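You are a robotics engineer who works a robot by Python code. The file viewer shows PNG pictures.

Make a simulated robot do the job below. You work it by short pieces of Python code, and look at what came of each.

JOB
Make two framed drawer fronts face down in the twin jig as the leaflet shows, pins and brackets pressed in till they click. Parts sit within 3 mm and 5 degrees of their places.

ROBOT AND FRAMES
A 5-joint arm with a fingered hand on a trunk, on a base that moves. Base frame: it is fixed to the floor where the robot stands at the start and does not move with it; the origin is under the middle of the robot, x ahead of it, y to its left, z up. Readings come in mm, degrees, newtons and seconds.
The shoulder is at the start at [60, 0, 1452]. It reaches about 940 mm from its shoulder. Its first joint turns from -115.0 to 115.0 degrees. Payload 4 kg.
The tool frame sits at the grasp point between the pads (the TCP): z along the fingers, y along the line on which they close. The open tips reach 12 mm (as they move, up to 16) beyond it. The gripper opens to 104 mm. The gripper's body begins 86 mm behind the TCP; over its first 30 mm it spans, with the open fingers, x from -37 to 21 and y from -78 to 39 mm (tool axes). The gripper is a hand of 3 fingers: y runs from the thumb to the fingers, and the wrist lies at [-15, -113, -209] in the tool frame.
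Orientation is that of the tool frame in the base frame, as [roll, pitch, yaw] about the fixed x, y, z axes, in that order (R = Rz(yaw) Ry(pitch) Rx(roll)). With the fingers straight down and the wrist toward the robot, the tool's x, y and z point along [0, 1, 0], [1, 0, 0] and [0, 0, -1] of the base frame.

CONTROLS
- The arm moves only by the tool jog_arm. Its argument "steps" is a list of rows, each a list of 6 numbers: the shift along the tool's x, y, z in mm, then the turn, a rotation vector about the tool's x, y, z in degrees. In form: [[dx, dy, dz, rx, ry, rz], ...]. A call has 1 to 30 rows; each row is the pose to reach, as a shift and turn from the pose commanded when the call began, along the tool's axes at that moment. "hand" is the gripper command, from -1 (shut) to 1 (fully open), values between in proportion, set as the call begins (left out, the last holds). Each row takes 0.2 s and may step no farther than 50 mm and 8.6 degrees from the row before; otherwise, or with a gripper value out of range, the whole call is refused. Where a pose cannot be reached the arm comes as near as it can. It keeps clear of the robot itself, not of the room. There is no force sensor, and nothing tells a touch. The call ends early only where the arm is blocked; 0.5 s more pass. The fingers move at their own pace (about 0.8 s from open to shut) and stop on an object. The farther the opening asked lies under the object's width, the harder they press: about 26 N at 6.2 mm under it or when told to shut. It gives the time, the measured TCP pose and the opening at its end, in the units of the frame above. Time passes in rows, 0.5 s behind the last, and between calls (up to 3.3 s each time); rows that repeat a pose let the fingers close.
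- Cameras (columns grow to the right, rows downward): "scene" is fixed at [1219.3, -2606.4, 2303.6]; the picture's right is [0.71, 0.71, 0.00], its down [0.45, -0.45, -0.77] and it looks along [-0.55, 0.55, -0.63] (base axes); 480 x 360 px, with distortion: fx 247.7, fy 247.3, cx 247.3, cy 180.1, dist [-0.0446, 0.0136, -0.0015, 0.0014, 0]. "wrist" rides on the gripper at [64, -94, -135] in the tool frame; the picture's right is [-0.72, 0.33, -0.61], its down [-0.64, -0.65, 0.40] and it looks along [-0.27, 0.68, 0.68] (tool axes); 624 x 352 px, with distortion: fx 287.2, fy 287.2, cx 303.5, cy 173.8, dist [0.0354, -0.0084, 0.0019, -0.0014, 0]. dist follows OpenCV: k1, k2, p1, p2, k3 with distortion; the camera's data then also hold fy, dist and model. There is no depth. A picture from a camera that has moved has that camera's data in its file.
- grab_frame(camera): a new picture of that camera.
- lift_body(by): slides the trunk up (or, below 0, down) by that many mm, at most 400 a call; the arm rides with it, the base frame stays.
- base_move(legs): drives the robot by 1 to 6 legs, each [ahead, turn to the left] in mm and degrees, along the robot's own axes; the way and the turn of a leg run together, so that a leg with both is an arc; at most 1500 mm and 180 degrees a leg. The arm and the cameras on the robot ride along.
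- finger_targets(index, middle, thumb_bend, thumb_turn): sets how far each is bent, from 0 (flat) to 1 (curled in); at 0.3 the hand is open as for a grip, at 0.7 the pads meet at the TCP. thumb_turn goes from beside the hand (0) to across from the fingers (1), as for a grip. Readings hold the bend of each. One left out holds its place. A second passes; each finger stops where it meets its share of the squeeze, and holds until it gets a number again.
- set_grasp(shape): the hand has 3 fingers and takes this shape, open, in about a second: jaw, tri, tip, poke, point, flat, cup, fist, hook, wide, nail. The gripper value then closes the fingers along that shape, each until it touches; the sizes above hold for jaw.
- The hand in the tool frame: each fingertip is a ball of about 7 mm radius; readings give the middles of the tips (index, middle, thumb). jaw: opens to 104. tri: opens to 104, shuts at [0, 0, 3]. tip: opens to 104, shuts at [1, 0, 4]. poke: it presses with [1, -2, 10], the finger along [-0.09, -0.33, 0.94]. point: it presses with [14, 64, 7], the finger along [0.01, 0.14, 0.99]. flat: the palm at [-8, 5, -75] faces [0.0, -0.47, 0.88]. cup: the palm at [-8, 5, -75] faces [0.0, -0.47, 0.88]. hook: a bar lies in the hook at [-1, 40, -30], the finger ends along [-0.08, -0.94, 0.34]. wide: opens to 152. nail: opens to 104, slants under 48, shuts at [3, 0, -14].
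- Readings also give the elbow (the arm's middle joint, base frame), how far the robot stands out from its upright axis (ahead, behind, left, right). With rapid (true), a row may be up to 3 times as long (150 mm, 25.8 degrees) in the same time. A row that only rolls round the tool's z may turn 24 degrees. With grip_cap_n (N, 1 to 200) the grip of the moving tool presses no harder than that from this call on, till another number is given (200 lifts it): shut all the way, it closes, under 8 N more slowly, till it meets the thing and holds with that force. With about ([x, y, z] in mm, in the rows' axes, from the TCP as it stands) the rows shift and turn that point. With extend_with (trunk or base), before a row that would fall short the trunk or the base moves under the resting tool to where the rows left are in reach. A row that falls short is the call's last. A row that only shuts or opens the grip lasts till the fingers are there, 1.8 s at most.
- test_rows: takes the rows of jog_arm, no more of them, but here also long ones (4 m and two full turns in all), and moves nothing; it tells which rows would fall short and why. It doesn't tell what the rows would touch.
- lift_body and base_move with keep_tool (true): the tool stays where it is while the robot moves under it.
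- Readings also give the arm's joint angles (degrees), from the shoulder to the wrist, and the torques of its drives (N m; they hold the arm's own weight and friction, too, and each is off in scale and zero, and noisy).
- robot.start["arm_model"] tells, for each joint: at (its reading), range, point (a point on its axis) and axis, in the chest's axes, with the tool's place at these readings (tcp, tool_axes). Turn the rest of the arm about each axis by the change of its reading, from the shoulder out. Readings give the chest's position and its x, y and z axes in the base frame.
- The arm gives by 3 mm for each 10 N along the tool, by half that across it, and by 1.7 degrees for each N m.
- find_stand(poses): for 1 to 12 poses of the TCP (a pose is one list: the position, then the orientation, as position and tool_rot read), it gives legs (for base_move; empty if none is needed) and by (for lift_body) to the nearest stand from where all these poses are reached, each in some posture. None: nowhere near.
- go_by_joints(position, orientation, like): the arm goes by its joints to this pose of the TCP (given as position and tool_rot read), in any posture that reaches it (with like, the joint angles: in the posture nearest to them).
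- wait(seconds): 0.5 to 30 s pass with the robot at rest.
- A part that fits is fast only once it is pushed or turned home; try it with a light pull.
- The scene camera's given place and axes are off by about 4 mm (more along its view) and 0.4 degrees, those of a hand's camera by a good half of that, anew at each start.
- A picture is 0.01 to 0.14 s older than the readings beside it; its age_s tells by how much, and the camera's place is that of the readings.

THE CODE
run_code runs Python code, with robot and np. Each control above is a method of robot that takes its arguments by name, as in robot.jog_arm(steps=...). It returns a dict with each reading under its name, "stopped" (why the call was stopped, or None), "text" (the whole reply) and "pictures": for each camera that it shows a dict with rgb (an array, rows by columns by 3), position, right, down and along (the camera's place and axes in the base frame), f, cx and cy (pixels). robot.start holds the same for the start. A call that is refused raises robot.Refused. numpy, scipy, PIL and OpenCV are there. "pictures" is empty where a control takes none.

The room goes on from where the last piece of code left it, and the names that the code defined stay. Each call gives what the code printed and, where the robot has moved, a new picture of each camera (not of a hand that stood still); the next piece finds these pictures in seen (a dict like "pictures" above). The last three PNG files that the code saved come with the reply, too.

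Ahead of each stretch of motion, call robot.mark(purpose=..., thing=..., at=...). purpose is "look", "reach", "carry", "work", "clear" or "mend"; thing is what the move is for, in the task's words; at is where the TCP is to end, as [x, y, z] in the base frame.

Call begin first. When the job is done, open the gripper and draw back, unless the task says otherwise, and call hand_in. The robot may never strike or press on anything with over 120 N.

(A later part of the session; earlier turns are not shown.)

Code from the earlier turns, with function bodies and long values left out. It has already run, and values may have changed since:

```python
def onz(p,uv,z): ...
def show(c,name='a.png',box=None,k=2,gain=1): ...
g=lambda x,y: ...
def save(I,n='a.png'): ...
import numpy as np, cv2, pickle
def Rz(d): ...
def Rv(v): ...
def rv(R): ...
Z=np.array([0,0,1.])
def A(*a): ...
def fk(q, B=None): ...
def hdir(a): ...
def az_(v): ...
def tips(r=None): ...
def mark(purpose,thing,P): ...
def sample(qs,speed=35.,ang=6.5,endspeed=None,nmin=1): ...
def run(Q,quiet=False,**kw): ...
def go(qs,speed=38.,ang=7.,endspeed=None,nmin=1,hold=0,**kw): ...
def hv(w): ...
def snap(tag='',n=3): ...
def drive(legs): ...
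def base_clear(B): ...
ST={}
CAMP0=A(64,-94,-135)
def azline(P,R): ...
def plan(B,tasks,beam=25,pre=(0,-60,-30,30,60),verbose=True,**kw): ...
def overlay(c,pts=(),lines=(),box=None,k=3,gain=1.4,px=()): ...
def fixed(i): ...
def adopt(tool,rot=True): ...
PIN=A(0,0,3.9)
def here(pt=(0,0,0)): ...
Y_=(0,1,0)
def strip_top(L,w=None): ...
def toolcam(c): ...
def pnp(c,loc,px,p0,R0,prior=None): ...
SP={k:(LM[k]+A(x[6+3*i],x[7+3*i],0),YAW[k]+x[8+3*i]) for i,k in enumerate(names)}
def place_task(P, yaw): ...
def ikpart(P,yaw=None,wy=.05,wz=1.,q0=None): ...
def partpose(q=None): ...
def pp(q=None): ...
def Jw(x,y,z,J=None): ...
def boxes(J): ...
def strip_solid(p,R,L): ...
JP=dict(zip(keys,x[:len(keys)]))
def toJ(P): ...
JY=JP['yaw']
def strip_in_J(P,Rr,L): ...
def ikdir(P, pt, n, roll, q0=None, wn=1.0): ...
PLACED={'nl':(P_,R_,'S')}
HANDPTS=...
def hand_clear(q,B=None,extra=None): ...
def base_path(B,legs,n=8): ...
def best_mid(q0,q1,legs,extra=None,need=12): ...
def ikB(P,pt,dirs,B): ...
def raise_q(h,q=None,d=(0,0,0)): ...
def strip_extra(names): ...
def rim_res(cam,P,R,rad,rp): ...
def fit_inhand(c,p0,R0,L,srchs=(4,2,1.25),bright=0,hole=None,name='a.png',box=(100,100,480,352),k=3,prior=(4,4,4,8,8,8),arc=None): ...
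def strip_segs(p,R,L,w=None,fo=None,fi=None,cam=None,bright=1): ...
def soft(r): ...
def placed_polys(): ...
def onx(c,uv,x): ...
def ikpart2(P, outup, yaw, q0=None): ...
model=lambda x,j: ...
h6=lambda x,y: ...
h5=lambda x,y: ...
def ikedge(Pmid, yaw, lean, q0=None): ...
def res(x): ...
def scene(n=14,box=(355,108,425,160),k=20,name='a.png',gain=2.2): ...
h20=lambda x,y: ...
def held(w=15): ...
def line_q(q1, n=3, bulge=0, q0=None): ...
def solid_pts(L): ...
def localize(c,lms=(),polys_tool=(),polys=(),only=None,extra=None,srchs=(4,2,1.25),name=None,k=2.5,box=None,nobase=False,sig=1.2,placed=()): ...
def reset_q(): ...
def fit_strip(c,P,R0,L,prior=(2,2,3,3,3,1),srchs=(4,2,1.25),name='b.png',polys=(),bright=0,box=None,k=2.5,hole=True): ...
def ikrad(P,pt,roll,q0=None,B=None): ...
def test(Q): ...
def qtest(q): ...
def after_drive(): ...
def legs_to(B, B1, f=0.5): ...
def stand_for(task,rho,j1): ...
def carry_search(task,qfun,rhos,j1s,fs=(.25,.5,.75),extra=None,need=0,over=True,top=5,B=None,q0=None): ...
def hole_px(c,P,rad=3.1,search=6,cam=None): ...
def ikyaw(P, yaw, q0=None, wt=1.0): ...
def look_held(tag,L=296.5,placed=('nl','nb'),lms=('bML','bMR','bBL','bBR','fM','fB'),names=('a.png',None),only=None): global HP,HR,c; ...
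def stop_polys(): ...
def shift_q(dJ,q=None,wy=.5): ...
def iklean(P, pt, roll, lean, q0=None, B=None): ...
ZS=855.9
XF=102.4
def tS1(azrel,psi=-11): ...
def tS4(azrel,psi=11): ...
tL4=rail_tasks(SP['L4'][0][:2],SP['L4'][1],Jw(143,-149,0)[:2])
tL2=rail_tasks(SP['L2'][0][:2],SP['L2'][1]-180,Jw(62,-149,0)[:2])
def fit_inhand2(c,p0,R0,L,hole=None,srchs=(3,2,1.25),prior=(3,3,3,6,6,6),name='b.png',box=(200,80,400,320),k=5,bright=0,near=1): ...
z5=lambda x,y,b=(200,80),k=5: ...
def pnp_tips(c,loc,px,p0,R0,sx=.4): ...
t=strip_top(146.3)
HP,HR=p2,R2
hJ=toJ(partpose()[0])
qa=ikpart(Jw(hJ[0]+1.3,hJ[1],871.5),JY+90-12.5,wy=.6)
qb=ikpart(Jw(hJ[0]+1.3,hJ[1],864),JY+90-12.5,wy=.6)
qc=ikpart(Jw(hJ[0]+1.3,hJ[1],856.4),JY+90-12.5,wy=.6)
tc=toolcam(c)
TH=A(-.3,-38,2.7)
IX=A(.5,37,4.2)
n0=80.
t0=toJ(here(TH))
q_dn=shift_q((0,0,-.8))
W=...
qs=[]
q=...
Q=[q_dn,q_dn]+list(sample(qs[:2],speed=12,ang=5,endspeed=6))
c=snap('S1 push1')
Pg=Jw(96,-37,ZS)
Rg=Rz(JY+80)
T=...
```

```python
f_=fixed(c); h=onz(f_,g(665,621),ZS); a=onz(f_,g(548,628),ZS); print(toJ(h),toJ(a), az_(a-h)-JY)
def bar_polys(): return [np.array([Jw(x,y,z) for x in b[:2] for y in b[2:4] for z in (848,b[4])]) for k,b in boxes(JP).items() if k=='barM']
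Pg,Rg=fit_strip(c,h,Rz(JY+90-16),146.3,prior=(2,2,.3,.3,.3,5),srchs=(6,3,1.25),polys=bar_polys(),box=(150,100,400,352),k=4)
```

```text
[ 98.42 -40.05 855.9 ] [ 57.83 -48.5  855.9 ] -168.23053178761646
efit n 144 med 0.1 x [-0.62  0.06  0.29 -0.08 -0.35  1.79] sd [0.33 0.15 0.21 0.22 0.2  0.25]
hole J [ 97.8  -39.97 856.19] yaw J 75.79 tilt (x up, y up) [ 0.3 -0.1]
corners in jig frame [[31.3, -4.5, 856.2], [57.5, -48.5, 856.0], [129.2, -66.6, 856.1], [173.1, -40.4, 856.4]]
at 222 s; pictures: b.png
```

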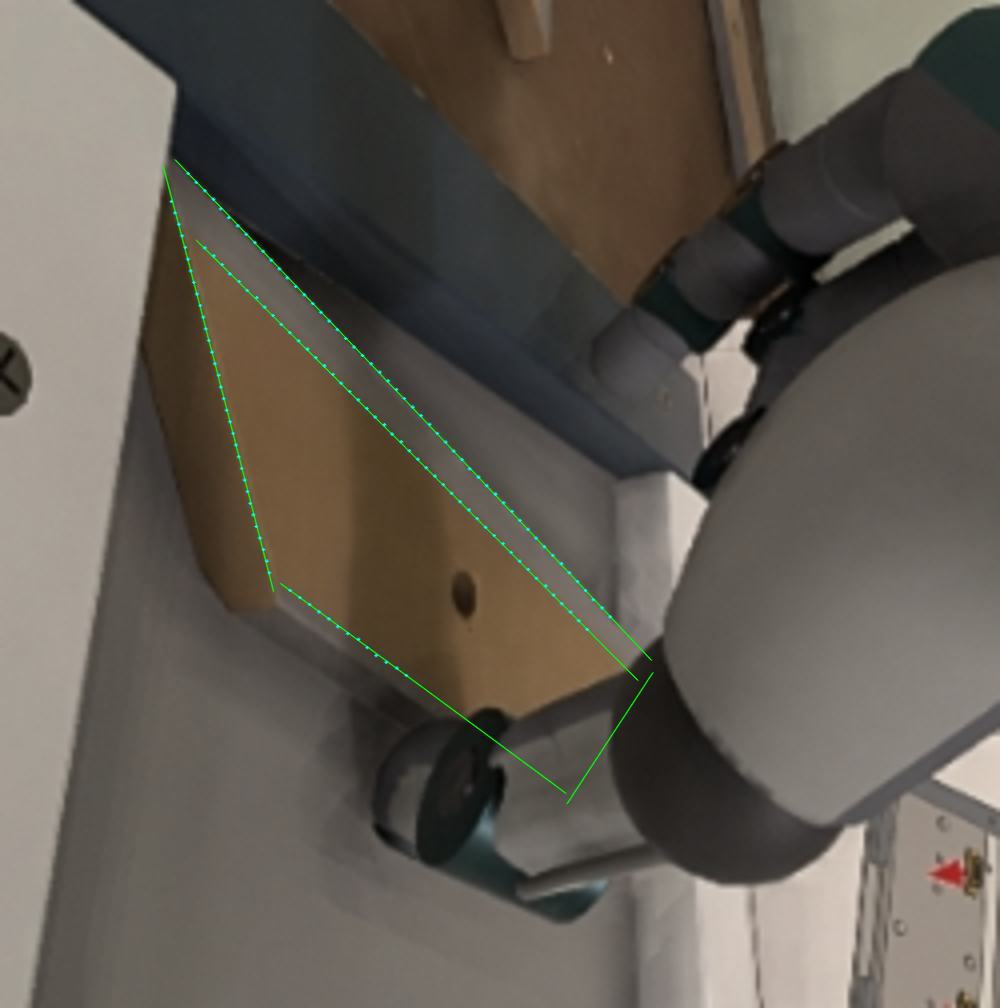

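```python
W=[(94,-68.5,858),(106,-73,857.8),(114.5,-73.5,857.5),(114,-68,857.3),(111,-56,857.3),(108,-44.6,857.3)]
qs=[];q=ST['q']
for x,y,z in W: q=ikdir(Jw(x,y,z),TH,64,-12.5,q0=q); qs.append(q)
go(qs,speed=7,endspeed=2)
c=snap('S1 push2'); print(tips())
Pg=Jw(101.8,-19,ZS); Rg=Rz(JY+90)
T=localize(c,['bML','fM','bBL'],polys=placed_polys()+[strip_solid(Pg,Rg,146.3)],placed=['nb'],extra=strip_extra(['L2','S4'])); adopt(T); print(toJ(here(tips()[2])))
show(c,'a.png',k=2.5,gain=1.6)
Pg,Rg=fit_strip(c,Pg,Rg,146.3,prior=(2,2,.3,.3,.3,5),srchs=(6,3,1.25),polys=bar_polys(),box=(150,100,400,352),k=4)
```

```text
t 225.2 tcp [805.  131.5 866.5] read-cmd [-1.9  0.5 -1.3] [-0.4 -0.   0.2] dq [-0.2  0.1  0.1 -0.6 -0.3] w 62.5 cz 1233.5 tq [ -0.74 -16.62  -3.88  -0.19   0.25]
[[  0.4  37.3   4.4]
 [ -8.9  -3.8 -48. ]
 [ -0.3 -37.7   2.4]]
[('bML', [-5.1, -3.1]), ('fM', [-5.2, -3.4])]
efit n 184 med 0.12 x [ 1.19 -0.76  0.45  0.31 -0.12 -0.11] sd [0.1  0.13 0.13 0.05 0.06 0.04]
dp [-2.9  2.   1.4] dR [ 0.36 -0.66  0.42]
[107.81 -43.62 858.24]
efit n 167 med 0.29 x [ 0.57  0.73 -0.14 -0.15  0.02 -0.15] sd [0.25 0.1  0.18 0.15 0.22 0.13]
hole J [102.39 -18.28 855.76] yaw J 89.85 tilt (x up, y up) [-0.  -0.1]
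corners in jig frame [[29.3, 0.0, 855.6], [65.4, -36.3, 855.7], [139.3, -36.5, 855.9], [175.6, -0.4, 855.9]]
at 225 s; pictures: scene, wrist, a.png, b.png
```

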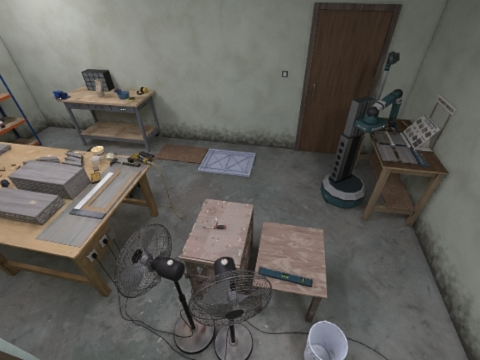

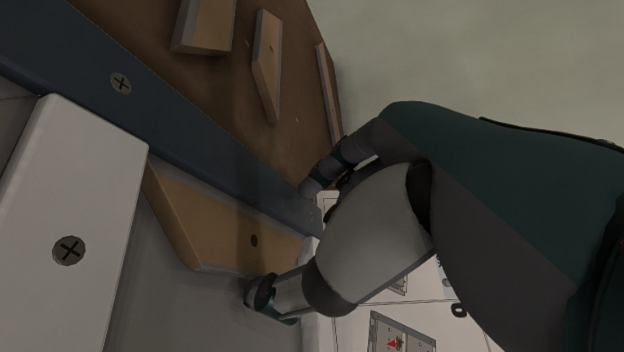

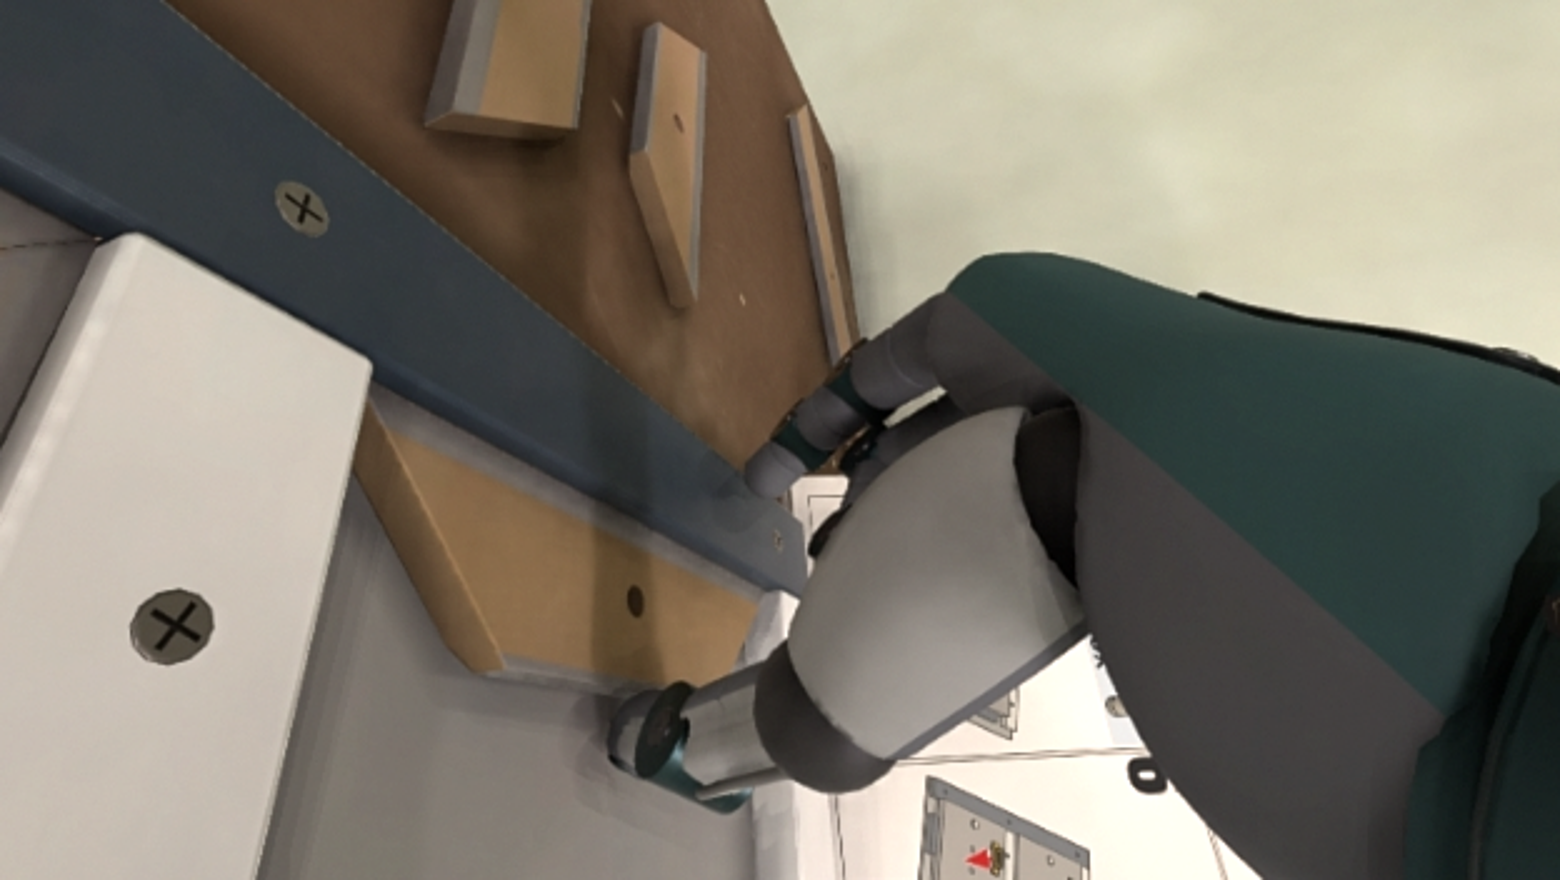

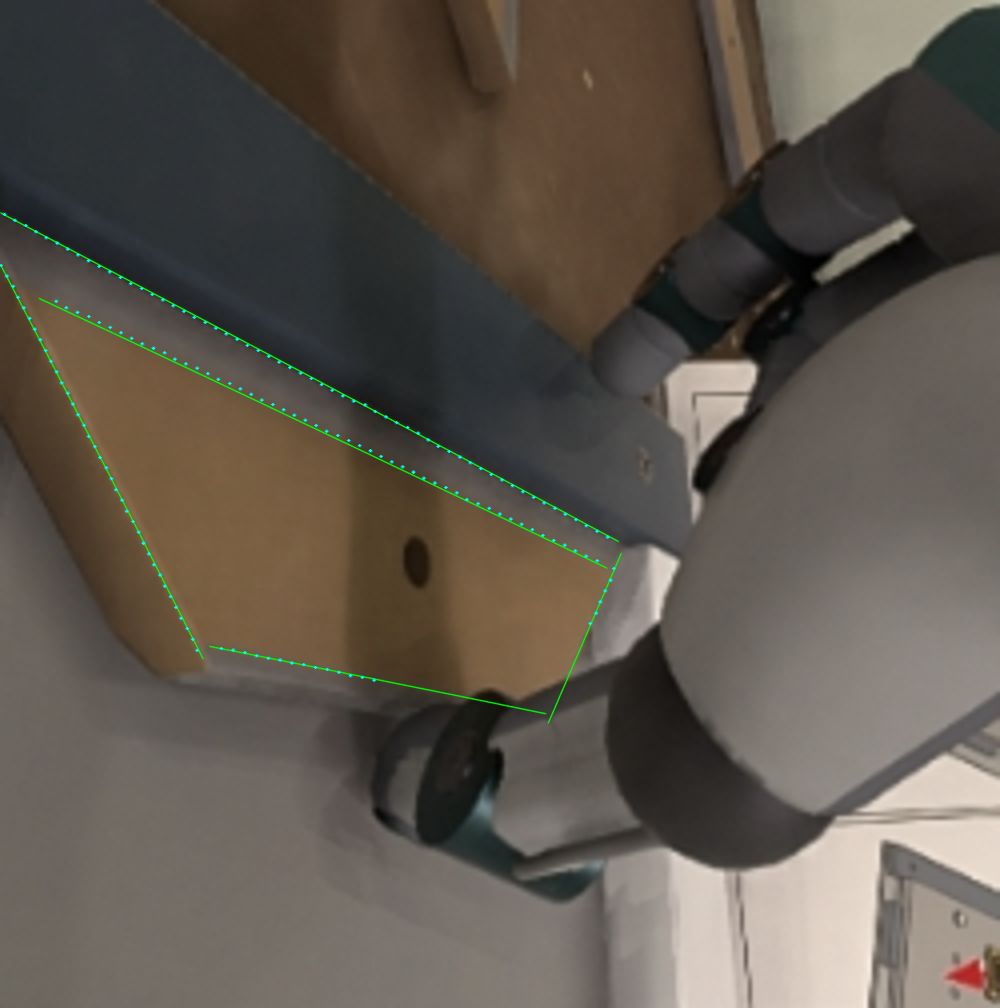

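```python
PLACED['fl']=(Jw(102.4,-18.2,ZS),Rz(JY+90),'S'); SP.pop('S1',None)
for az in (42,38,34):
    print(az); PL=plan(ST['B'],tS4(az,12)+tL4+tL2,rho=(285,625))
print('L2 first'); plan(ST['B'],tS4(40,12)+tL2+tL4,rho=(285,625));
```

```text
42
cost 2280
  legs [[-116.0, 2.0]] B [252. -89. -49.] rho 497 j1 -86 clear 159
  legs [[0.0, -60.0], [-340.0, 18.0]] B [310. 244. -91.] rho 374 j1 -56 clear 46
  legs [[-34.0, 6.0]] B [309. 278. -85.] rho 604 j1 -97 clear 23
  legs [[251.0, 2.0]] B [335.  29. -83.] rho 374 j1 -84 clear 45
  legs [[-398.0, 26.0]] B [200. 400. -57.] rho 397 j1 -56 clear 18
  legs [[398.0, -26.0]] B [335.  29. -83.] rho 293 j1 -84 clear 45
38
cost 2172
  legs [[-166.0, 46.0]] B [ 184. -102.   -5.] rho 531 j1 -38 clear 226
  legs [[0.0, 60.0], [283.0, 2.0]] B [342. 132.  57.] rho 332 j1 96 clear 63
  legs [[53.0, 10.0]] B [367. 179.  67.] rho 527 j1 55 clear 33
  legs [[-277.0, 26.0]] B [319. -91.  93.] rho 400 j1 92 clear 42
  legs [[380.0, -2.0]] B [306. 288.  91.] rho 325 j1 92 clear 27
  legs [[-380.0, 2.0]] B [319. -91.  93.] rho 319 j1 92 clear 42
34
cost 2208
  legs [[-226.0, 42.0]] B [135. -68.  -9.] rho 567 j1 -38 clear 291
  legs [[0.0, 60.0], [324.0, 2.0]] B [335. 188.  53.] rho 379 j1 96 clear 73
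  legs [[-10.0, 2.0]] B [329. 179.  55.] rho 554 j1 43 clear 77
  legs [[-299.0, 22.0]] B [208. -92.  77.] rho 495 j1 76 clear 179
  legs [[390.0, 2.0]] B [289. 289.  79.] rho 330 j1 80 clear 34
  legs [[-388.0, 2.0]] B [222. -92.  81.] rho 404 j1 80 clear 161
L2 first
cost 2134
  legs [[-140.0, -2.0]] B [240. -68. -53.] rho 503 j1 -88 clear 168
  legs [[0.0, -30.0], [-430.0, 2.0]] B [180. 358. -81.] rho 544 j1 -44 clear 54
  legs [[-38.0, 38.0]] B [163. 391. -43.] rho 424 j1 -42 clear 49
  legs [[407.0, -46.0]] B [324.  29. -89.] rho 311 j1 -90 clear 52
  legs [[-250.0, 2.0]] B [315. 279. -87.] rho 600 j1 -99 clear 29
  legs [[250.0, -2.0]] B [324.  29. -89.] rho 392 j1 -90 clear 52
at 225 s; pictures: none, as the robot has not moved
```

```python
PL=plan(ST['B'],tS4(40,12)+tL2+tL4,rho=(285,625),verbose=False)
B1,legs1=PL[0][1],PL[0][2]
P1,n1=SP['S4']; G1=A(P1[0],P1[1],849.3)
qh=ikB(G1+Z*38,PIN,[(Y_,hdir(n1),1)],B1); qtest(qh)
qa=shift_q((0,-7,1.5)); qb=shift_q((0,-10,32))
qm,cl=best_mid(qb,qh,legs1,need=8); print(qm,qb,qh)
print([fk(qm,b)[0].round().tolist() for b in base_path(ST['B'],legs1,4)], fk(qh,B1)[0])
```

```text
[-87.87  63.59  91.89 -27.11  53.38] every row is in reach
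mid (0.75, 0.5, -8) len 392 clear 13
[-88.21  50.16 104.37 -35.58  11.11] [-89.23  52.74 116.85 -44.05 -31.16] [-87.87  63.59  91.89 -27.11  53.38]
[[878.0, 193.0, 976.0], [859.0, 215.0, 976.0], [840.0, 238.0, 976.0], [822.0, 261.0, 976.0], [804.0, 284.0, 976.0]] [813.19 304.52 890.33]
at 225 s; pictures: scene, wrist
```

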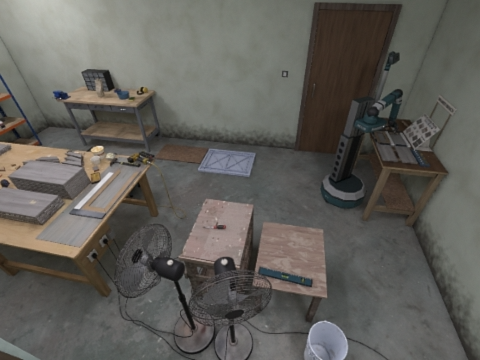

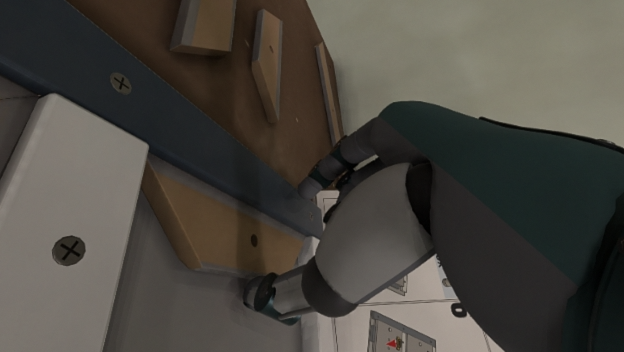

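```python
mark('clear','short strip',here()+A(0,-10,32))
go([qa,qb],speed=20,endspeed=10)
mark('reach','short strip for the far right',G1)
drive(legs1); after_drive()
qh=ikB(G1+Z*38,PIN,[(Y_,hdir(n1),1)],ST['B'])
Q=sample(line_q(qh,3,bulge=8),speed=45,ang=8.2); print(len(Q),min(hand_clear(q) for q in Q)); test(Q)
run(Q,hand=hv(50)); print(tips())
c=snap('over S4'); show(c,'b.png',k=2.5,gain=1.6)
T=localize(c,['S4','L4','cr1','cr2','fB'],only=['fence'],extra=strip_extra(['L2','S4','L4']),name='a.png'); adopt(T)
Pq,Rq=fit_strip(c,SP['S4'][0],Rz(SP['S4'][1]),146.3,prior=(2,2,1,.3,.3,1),name=None,bright=1); print(Pq,az_(Rq[:,0]))
```

```text
t 226.4 tcp [805.6 122.2 898.2] read-cmd [-1.1  0.5 -2.2] [-0.3  0.3 -0.2] dq [-0.2  0.3  0.1 -0.5 -0. ] w 62.0 cz 1233.5 tq [  0.17 -16.97  -5.19  -0.67   0.06]
base [ 238.7  -69.2  -53.1 1233.4] off [-1.3 -1.6 -0.1  0.4]
t 227.7 tcp [731.7 213.  898.5] read-cmd [ 2.1  0.2 -2.3] [-0.2  0.5 -0.2] dq [-0.2  0.3 -0.  -0.5 -0.1] w 61.9 cz 1233.4 tq [ -0.92 -17.48  -5.16  -0.63   0.19]
13 1.4860939317566135
every row is in reach
fingertips at the last pose, as now bent (base frame): [[532.0, 728.0, 887.0], [515.0, 673.0, 921.0], [467.0, 691.0, 887.0]]
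t 230.8 tcp [811.2 307.4 890.1] read-cmd [-2.   2.9  1.8] [ 0.3  0.3 -0.2] dq [-0.2  0.2  0.  -0.4  0. ] w 49.5 cz 1232.8 tq [  0.2  -20.93  -7.67  -0.73   0.06]
[[  0.3  31.9   3.4]
 [ -8.8  -3.9 -47.5]
 [ -0.2 -32.5   2.8]]
[('S4', [2.0, 2.6]), ('L4', [0.4, -0.1]), ('cr2', [1.0, 0.4])]
efit n 369 med 0.1 x [ 0.31  0.82  0.07 -0.   -0.01 -0.02] sd [0.08 0.14 0.22 0.06 0.04 0.04]
dp [-2.   3.8  0.7] dR [ 0.14 -0.26  0.07]
efit n 78 med 0.14 x [ 0.23  0.07 -0.23 -0.    0.06  0.12] sd [0.54 0.46 0.82 0.28 0.29 0.25]
hole J [133.65 164.5  850.79] yaw J -5.98 tilt (x up, y up) [-0.1 -0. ]
corners in jig frame [[159.3, 235.4, 850.8], [119.5, 203.1, 850.8], [111.8, 129.6, 850.8], [144.0, 89.9, 850.8]]
[813.63 307.03 850.79] -4.851402344395088
at 231 s; pictures: scene, wrist, b.png, a.png
```

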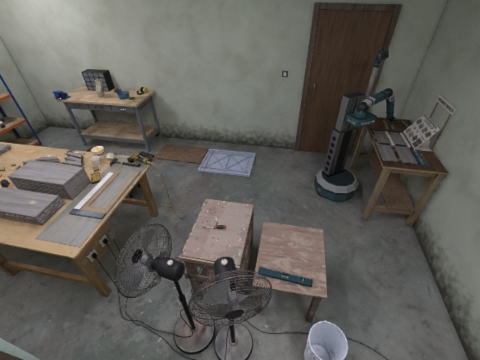

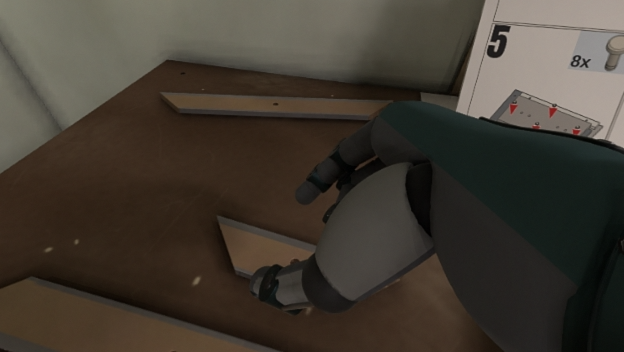

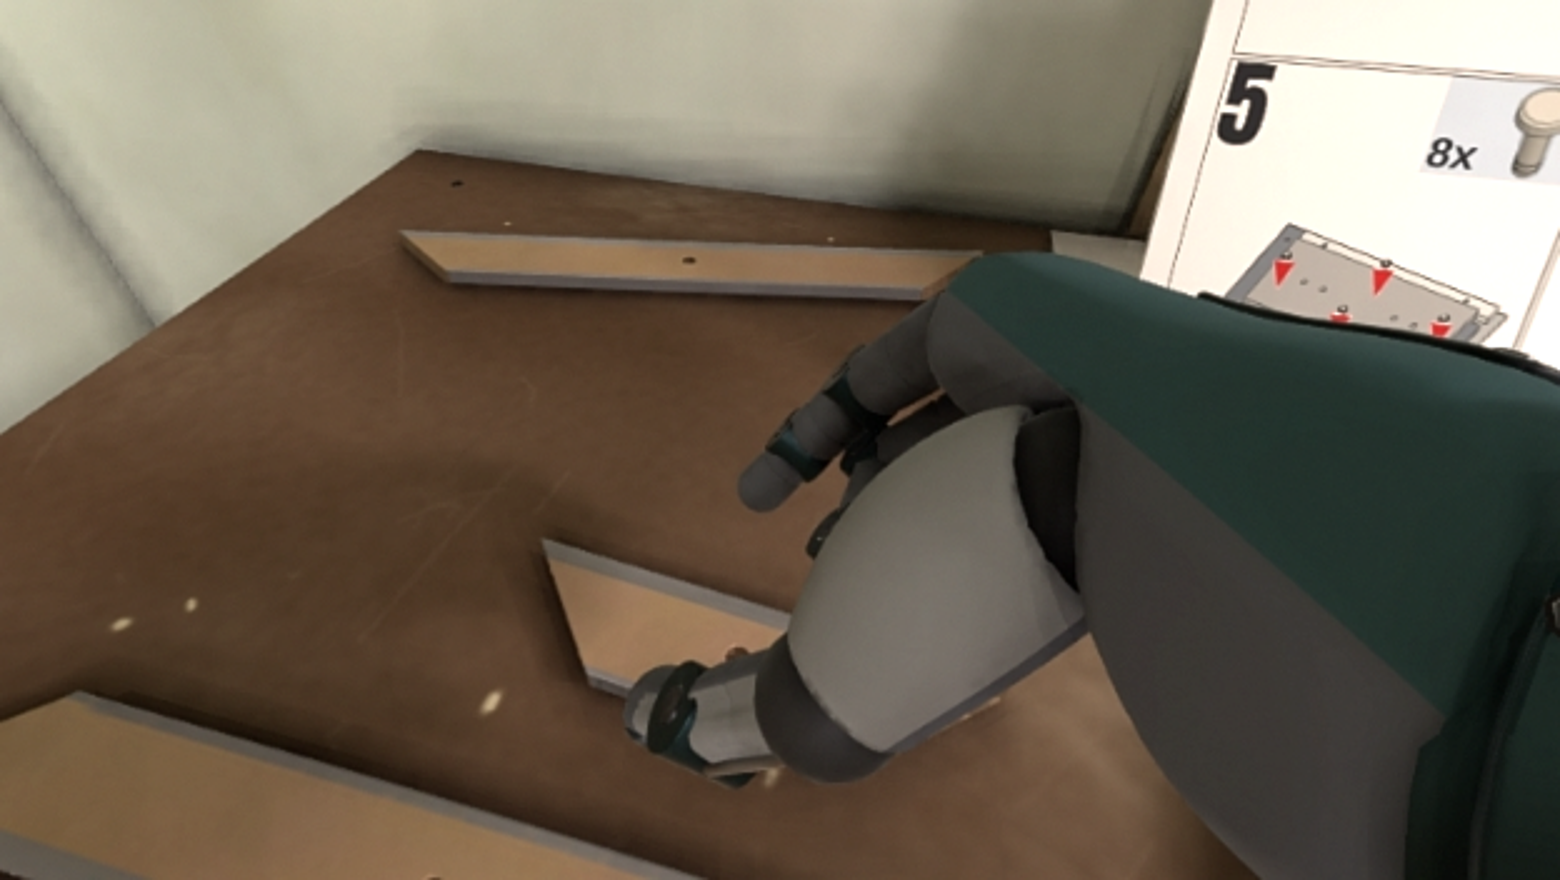

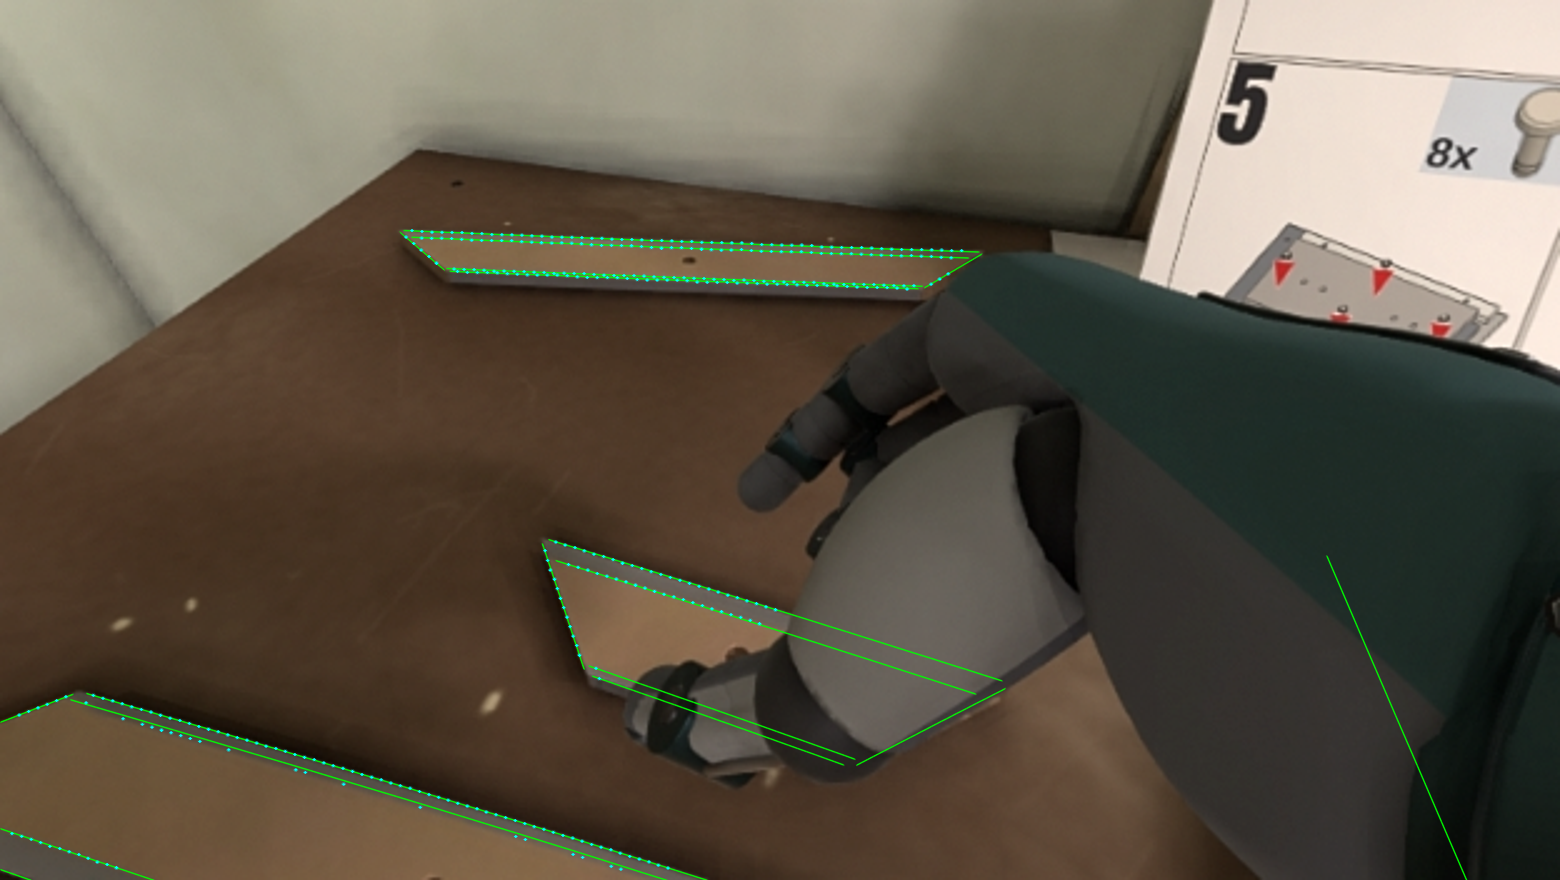

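```python
n1=az_(Rq[:,0]); G1=A(Pq[0],Pq[1],849.3)+hdir(n1)*2.8
qs=[ikdir(G1+Z*h,PIN,n1,-.5) for h in (20,8,0)]
go(qs,speed=20,endspeed=2.5,hand=hv(44)); print(tips())
run([ST['q']]*10,hand=-1,grip_cap_n=6); print(tips())
mark('carry','short strip for the far right',Jw(XF,-240,860))
p,R=fk(ST['q']); HP=R.T@(Pq-p); HR=R.T@Rq; print(HP)
go([raise_q(6),raise_q(32)],speed=14); held(); print(tips())
c=snap('S4 lifted'); show(c,'a.png',k=2.5,gain=1.6)
HP,HR=fit_inhand(c,HP,HR,146.3,srchs=(5,3,1.25),name='b.png',box=(180,120,440,340),k=4); print(HP); pp()
```

```text
t 232.5 tcp [816.3 305.6 852.6] read-cmd [0.1 1.2 0.2] [0.1 0.2 0.1] dq [-0.2  0.1  0.  -0.2  0.1] w 44.3 cz 1232.9 tq [ -0.83 -19.23  -6.    -0.07  -0.08]
[[ -0.1  29.1   3.5]
 [ -8.8  -3.9 -47.5]
 [  0.9 -30.    3.6]]
t 235.2 tcp [814.4 305.  852.7] read-cmd [-1.8  0.7  0.3] [0.1 0.2 0.1] dq [-0.2  0.1 -0.1 -0.2  0.1] w 32.3 cz 1232.8 tq [  0.64 -19.43  -5.99  -0.28  -0.14]
[[  1.   21.4   4. ]
 [ -9.2  -3.1 -59.5]
 [  1.3 -26.2   3. ]]
[ 0.94 -2.79  2.72]
t 236.6 tcp [815.9 303.3 882.8] read-cmd [-0.2 -1.1 -1.6] [-0.   0.   0.1] dq [-0.2  0.1  0.1 -0.5  0. ] w 23.5 cz 1232.8 tq [ -0.25 -20.68  -7.55  -0.72   0.06]
[[  0.3  17.7   3.7]
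 [ -8.9  -3.3 -54.2]
 [  0.6 -21.5   3.1]]
Traceback (most recent call last):
  File "code156", line 9, in <module>
    HP,HR=fit_inhand(c,HP,HR,146.3,srchs=(5,3,1.25),name='b.png',box=(180,120,440,340),k=4); print(HP); pp()
          ~~~~~~~~~~^^^^^^^^^^^^^^^^^^^^^^^^^^^^^^^^^^^^^^^^^^^^^^^^^^^^^^^^^^^^^^^^^^^^^^^
cv2.error: OpenCV(4.12.0) /io/opencv/modules/calib3d/src/undistort.dispatch.cpp:347: error: (-215:Assertion failed) CV_IS_MAT(_src) && CV_IS_MAT(_dst) && (_src->rows == 1 || _src->cols == 1) && (_dst->rows == 1 || _dst->cols == 1) && _src->cols + _src->rows - 1 == _dst->rows + _dst->cols - 1 && (CV_MAT_TYPE(_src->type) == CV_32FC2 || CV_MAT_TYPE(_src->type) == CV_64FC2) && (CV_MAT_TYPE(_dst->type) == CV_32FC2 || CV_MAT_TYPE(_dst->type) == CV_64FC2) in function 'cvUndistortPointsInternal'
at 237 s; pictures: scene, wrist, a.png
```

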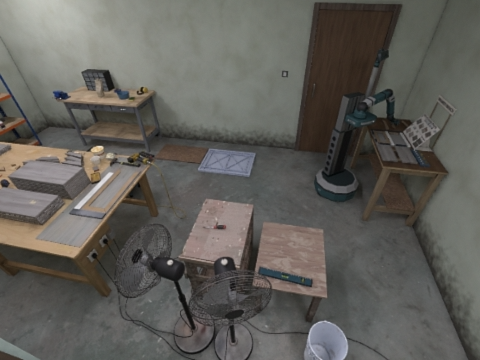

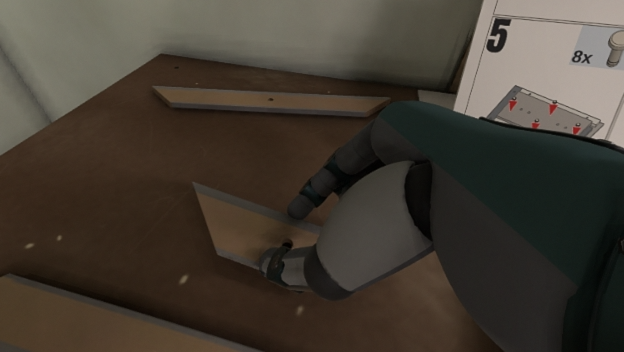

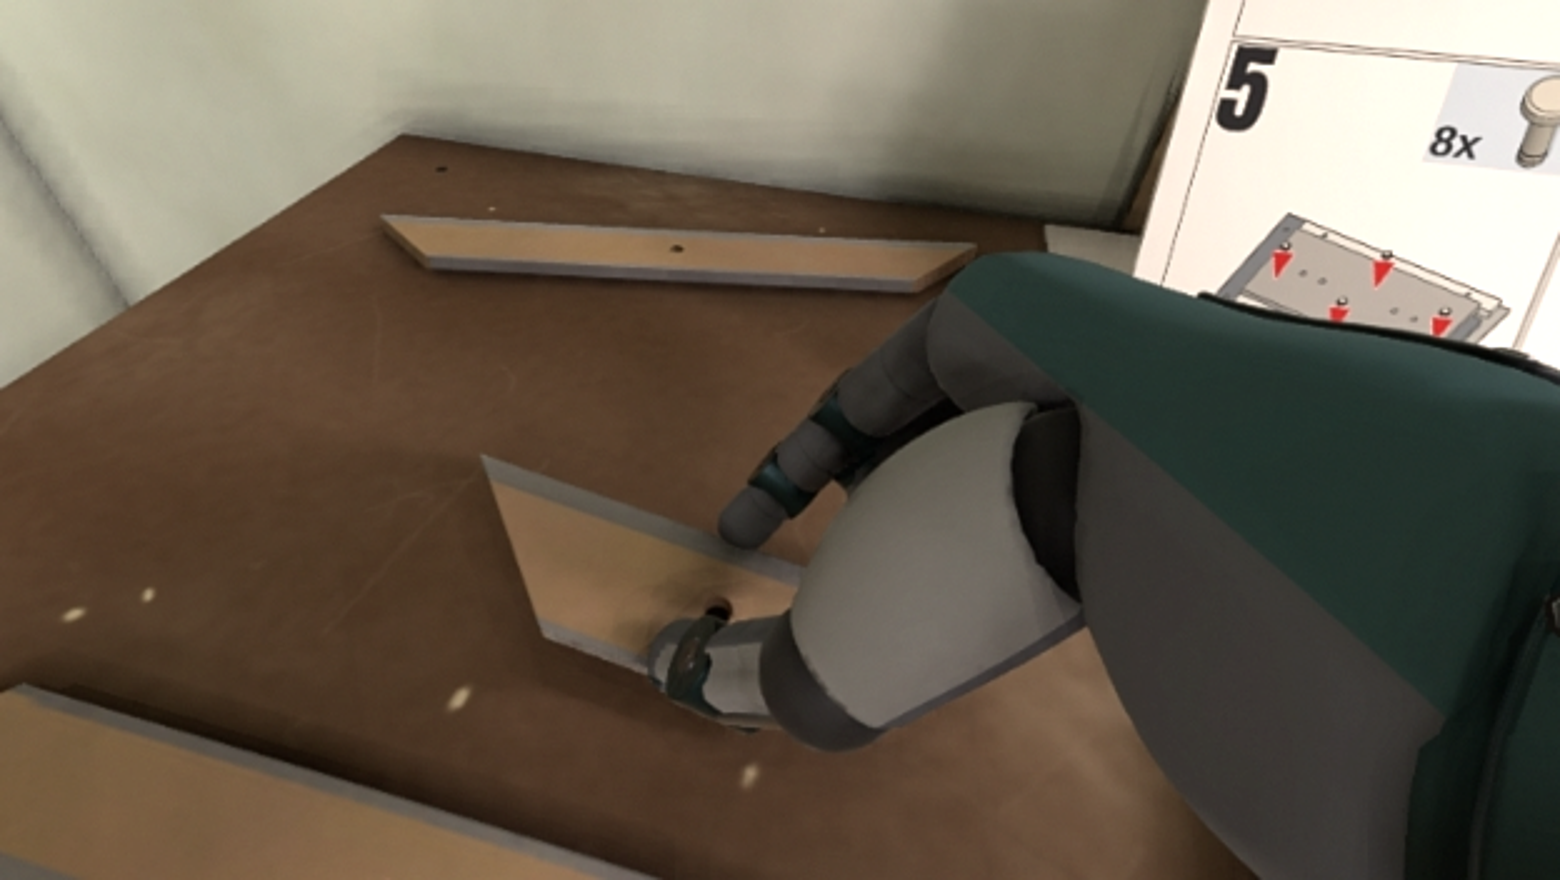

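```python
tc=toolcam(c); t=strip_top(146.3)
p,R,r_=pnp(tc,[t[0],t[1],A(0,0,0)],np.array([g(482,455),g(543,632),g(718,608)]),HP+A(0,0,4),HR@Rv([0,-10,0]),prior=[3,3,3,10,10,10]); print(p,rv(HR.T@R),r_)
HP,HR=fit_inhand(c,p,R,146.3,srchs=(3,2,1.25),name='b.png',box=(180,120,440,340),k=4,hole=g(718,608)); print(HP); pp()
```

```text
[-3.14 -4.76  5.55] [  4.   -17.99   0.55] [-0.08  0.22 -0.02 -0.36 -0.11 -0.06]
efit n 97 med 0.13 x [-0.56  0.    0.76  3.51  5.62 -0.04] sd [0.4  0.55 0.94 0.83 1.19 0.24]
hole [286.7 243.9] res [ 0.08 -0.25]
tips in strip [array([22.9,  1.3, -0.3]), array([-15.3,   2.6,   8.3])]
[-3.7  -4.76  6.32]
part [811.6 305.8 877.1] yaw -4.39 tilt (x up, y up) [12.3  7.2]
at 237 s; pictures: b.png
```

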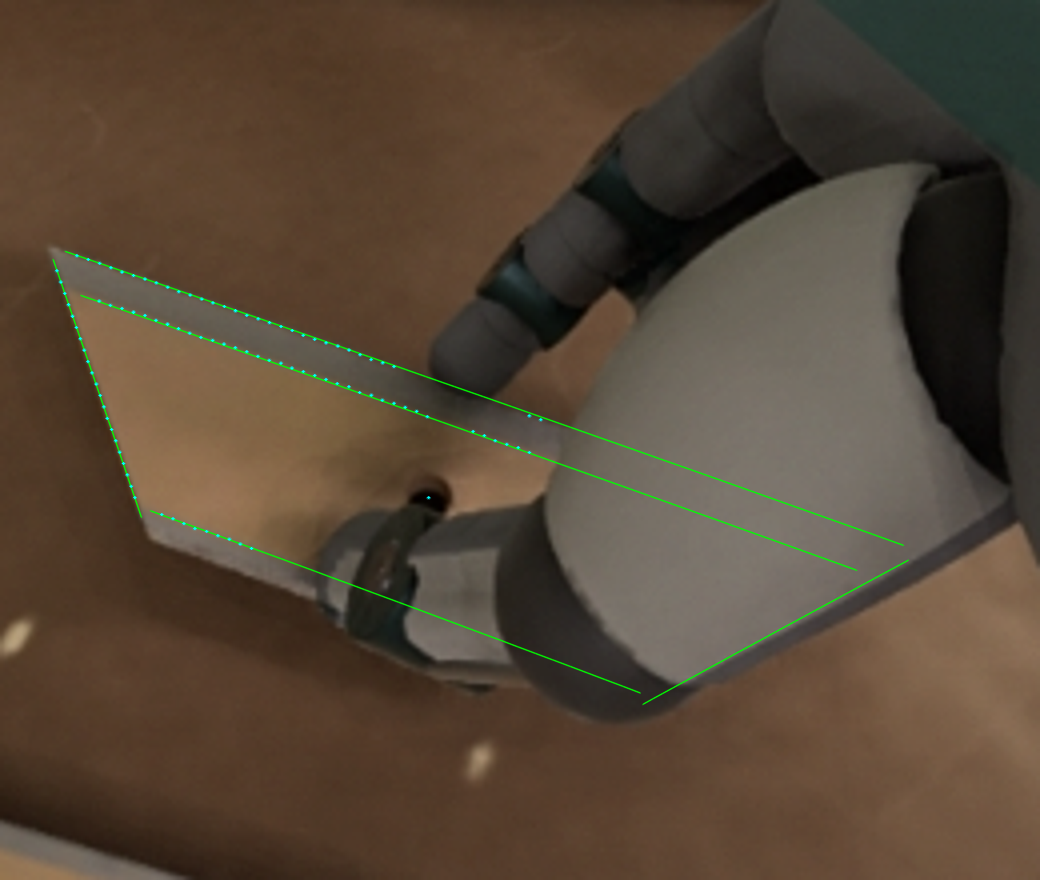

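```python
Pp=Jw(98.6,-241,880); yawp=JY-90+12.5
task=place_task(Pp,yawp); print(azline(*task))
dd=[(HR[:,2],Z,1),(HR[:,0],hdir(yawp),1)]
PL=plan(ST['B'],[task]+tL2+tL4,rho=(285,625))
O=carry_search(task,lambda b:ikB(Pp+Z*12,HP,dd,b),(380,420,460,500,540,580),range(-98,-18,8),extra=solid_pts(146.3),need=0,top=8)
```

```text
(array([ 654.74,  -54.95, 1077.18]), np.float64(-36.1014300806237))
cost 2073
  legs [[0.0, -30.0], [-407.0, -2.0]] B [197. 335. -85.] rho 561 j1 -49 clear 44
  legs [[-61.0, 46.0]] B [169. 388. -39.] rho 415 j1 -38 clear 45
  legs [[408.0, -54.0]] B [328.  29. -93.] rho 311 j1 -94 clear 33
  legs [[-253.0, 6.0]] B [328. 282. -87.] rho 587 j1 -99 clear 15
  legs [[253.0, -2.0]] B [337.  29. -89.] rho 379 j1 -90 clear 39
858 rho 540 j1 -82 legs [[-100.9, -27.3], [-302.8, -37.8]] B [ 247.  316. -118.] clear -2 off 0 len 456
858 rho 540 j1 -82 legs [[-203.8, -43.4], [-203.8, -21.6]] B [ 247.  316. -118.] clear -2 off 0 len 455
956 rho 580 j1 -90 legs [[-108.8, -14.3], [-326.5, -58.7]] B [ 221.  335. -126.] clear -2 off 0 len 527
957 rho 580 j1 -90 legs [[-216.8, -32.6], [-216.8, -40.4]] B [ 221.  335. -126.] clear -2 off 0 len 528
958 rho 580 j1 -90 legs [[-324.0, -50.8], [-108.0, -22.2]] B [ 221.  335. -126.] clear -2 off 0 len 530
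1328 rho 540 j1 -82 legs [[-308.6, -59.8], [-102.9, -5.3]] B [ 247.  316. -118.] clear -10 off 0 len 523
1560 rho 500 j1 -74 legs [[-192.8, -55.0], [-192.8, -2.0]] B [ 271.  296. -110.] clear -10 off 0 len 779
1583 rho 540 j1 -74 legs [[-308.9, -59.5], [-103.0, 2.4]] B [ 239.  320. -110.] clear -11 off 0 len 727
at 237 s; pictures: none, as the robot has not moved
```

```python
o=O[0]; legs2,B2,q2=o[3],o[4],o[5]
plan(B2,tL2+tL4,rho=(285,625)); print(base_clear(B2),[round(base_clear(b)) for b in base_path(ST['B'],legs2,4)])
qtest(q2); qtest(ikB(Pp-Z*24,HP,dd,B2))
for b in base_path(ST['B'],legs2,4):
    p,R=fk(q2,b); S=solid_pts(146.3)@R.T+p; H=HANDPTS@R.T+p; print(p.round(),'strip low',S[:,2].min().round(),'hand low',H[:,2].min().round(),'umax',H[:,0].max().round())
print(ST['q'],q2)
```

```text
cost 1607
  legs [[0.0, 60.0], [-99.0, 2.0]] B [193. 399. -56.] rho 404 j1 -55 clear 27
  legs [[393.0, -34.0]] B [306.  28. -90.] rho 330 j1 -91 clear 69
  legs [[-246.0, 6.0]] B [293. 274. -84.] rho 620 j1 -96 clear 32
  legs [[247.0, -2.0]] B [314.  28. -86.] rho 398 j1 -87 clear 64
15.269179239394475 [169, 180, 187, 186, 184, 183, 135, 78, 15]
[-82.02  60.85  86.05  -4.41  55.6 ] every row is in reach
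[-82.02  65.85  83.16  -6.52  55.6 ] every row is in reach
[849. 244. 898.] strip low 882.0 hand low 870.0 umax 925.0
[868. 190. 898.] strip low 882.0 hand low 870.0 umax 942.0
[880. 135. 898.] strip low 882.0 hand low 870.0 umax 953.0
[886.  78. 898.] strip low 882.0 hand low 870.0 umax 956.0
[885.  21. 898.] strip low 882.0 hand low 870.0 umax 952.0
[869. -16. 898.] strip low 882.0 hand low 870.0 umax 930.0
[847. -50. 898.] strip low 882.0 hand low 870.0 umax 901.0
[820. -80. 898.] strip low 882.0 hand low 870.0 umax 864.0
[ 788. -105.  898.] strip low 882.0 hand low 870.0 umax 822.0
[-87.5   64.86  90.25 -26.53  52.56] [-82.02  60.85  86.05  -4.41  55.6 ]
at 237 s; pictures: scene, wrist
```

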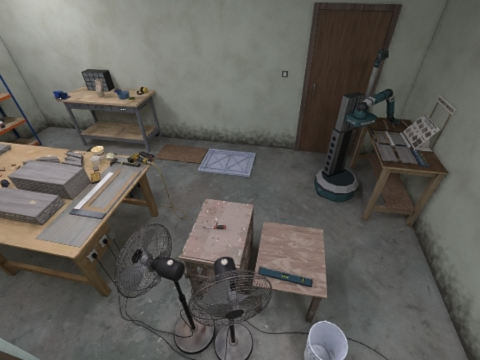

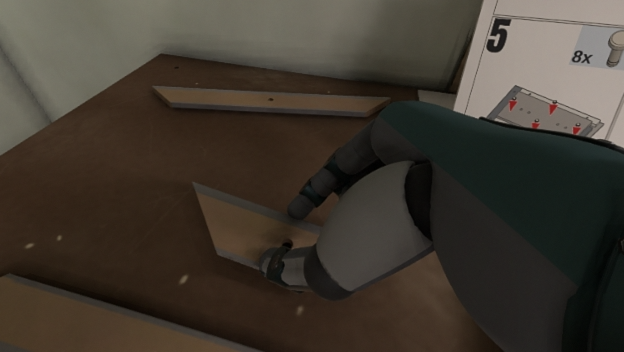

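```python
def leaf_clear(P):
    P=np.atleast_2d(P); dl=(P-A(920,0,842))@A(-.845,0,.535); return np.maximum(dl,np.maximum(abs(P[:,1])-215,P[:,2]-1120)).min()
qmid=raise_q(14); ex=np.r_[HANDPTS,solid_pts(146.3)]; res=[]
for rho in (500,520,540,560):
    for j1 in (-82,-78,-74,-70,-66):
        B1=stand_for(task,rho,j1)
        if base_clear(B1)<24: continue
        q1=ikB(Pp+Z*3,HP,dd,B1)
        for f in (.25,.4,.5,.6,.75):
            lg=legs_to(ST['B'],B1,f)
            if lg is None: continue
            Bs=base_path(ST['B'],lg,6)
            path=[(qmid,b) for b in Bs]+[(qmid+(q1-qmid)*t,B1) for t in (.25,.5,.75,1)]
            ps=[fk(q,b) for q,b in path]; lc=min(leaf_clear(ex@R.T+p) for p,R in ps); P=np.array([p for p,R in ps]); L=np.linalg.norm(np.diff(P,axis=0),axis=1).sum()
            res.append((L+.5*sum(abs(a)+3*abs(t) for a,t in lg)+10*max(0,35-lc),rho,j1,lg,B1,q1,lc,L,min(base_clear(b) for b in Bs),P[:,1].min()))
res.sort(key=lambda r:r[0])
for r in res[:6]: print(round(r[0]),r[1],r[2],np.round(r[3],1).tolist(),r[4][:3].round(),'leaf',round(r[6]),'len',round(r[7]),'base',round(r[8]),'vmin',round(r[9]))
```

```text
815 560 -82 [[-316.4, -55.1], [-105.5, -9.9]] [ 231.  328. -118.] leaf 27 len 431 base 31 vmin -105
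829 560 -82 [[-252.3, -45.3], [-168.2, -19.7]] [ 231.  328. -118.] leaf 26 len 431 base 31 vmin -105
831 560 -78 [[-252.2, -45.8], [-168.1, -15.2]] [ 227.  330. -114.] leaf 26 len 434 base 48 vmin -105
842 560 -82 [[-209.8, -38.8], [-209.8, -26.2]] [ 231.  328. -118.] leaf 25 len 432 base 31 vmin -105
848 560 -78 [[-209.6, -39.7], [-209.6, -21.3]] [ 227.  330. -114.] leaf 24 len 434 base 48 vmin -105
862 560 -82 [[-167.5, -32.3], [-251.2, -32.7]] [ 231.  328. -118.] leaf 23 len 433 base 31 vmin -105
at 237 s; pictures: none, as the robot has not moved
```

```python
r=res[2]; legs2=r[3]
go([qmid],speed=14); held()
drive(legs2); after_drive(); held()
q1=ikpart(Pp,yawp,wy=.3); pp(q1)
Q=sample(line_q(q1,2),speed=25,endspeed=5); test(Q); run(Q); held(); print(tips())
c=snap('S4 over bay'); show(c,'c.png',k=2.5,gain=1.6)
p,R=fit_inhand(c,HP,HR,146.3,srchs=(3,2,1.25),name='b.png',box=(180,120,440,340),k=4); print(p-HP,rv(HR.T@R))
T=localize(c,['bML','bMR','bBL','bBR','P2b'],polys_tool=[strip_solid(p,R,146.3)],polys=placed_polys(),placed=['nb','fl','nr'],name='a.png'); adopt(T)
```

```text
t 237.6 tcp [815.5 305.  896.5] read-cmd [-0.7  0.7 -1.9] [-0.   0.   0.1] dq [-0.2  0.2 -0.  -0.3  0. ] w 24.2 cz 1232.8 tq [ -0.15 -21.36  -7.46  -0.66   0.06]
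base [ 223.   329.8 -113.9 1232.9] off [-3.7 -0.   0.2 -0.5]
t 241.7 tcp [829.6   5.5 895.9] read-cmd [ 3.6 -1.8 -2. ] [-0.1  0.2  0.1] dq [-0.2  0.1  0.1 -0.3  0. ] w 24.8 cz 1232.9 tq [ -0.12 -21.27  -7.5   -0.72   0.06]
part [786.6 -99.1 880. ] yaw -75.78 tilt (x up, y up) [-0.   0.1]
every row is in reach
fingertips at the last pose, as now bent (base frame): [[726.0, 345.0, 881.0], [692.0, 326.0, 930.0], [699.0, 371.0, 890.0]]
t 243.8 tcp [ 789.5 -102.4  887.3] read-cmd [1.7 2.7 1.1] [ 0.2  0.4 -0.1] dq [-0.3  0.   0.2 -0.4 -0.1] w 22.6 cz 1232.9 tq [  0.05 -22.17  -8.9   -0.46  -0.02]
[[  1.1  17.1   4.2]
 [ -8.9  -3.3 -54.2]
 [ -0.8 -20.2   2.9]]
efit n 96 med 0.23 x [-1.23  1.75  2.62  4.01 -3.9   0.76] sd [0.44 0.61 1.02 1.18 1.54 0.38]
hole [286.7 243.6] res [ 0.11 -0.08]
tips in strip [array([21.4,  1.9,  1.4]), array([-14.6,   2. ,  11.5])]
[-1.23  1.75  2.62] [ 4.01 -3.9   0.76]
[('bMR', [2.6, -0.2]), ('bBR', [2.6, -0.2]), ('P2b', [0.9, 0.5])]
efit n 93 med 0.08 x [ 1.09  1.41  0.68 -0.01 -0.01  0.05] sd [0.14 0.15 0.16 0.06 0.12 0.05]
dp [2.8 2.9 1.2] dR [-0.13 -0.09  0.16]
at 244 s; pictures: scene, wrist, c.png, b.png, a.png
```

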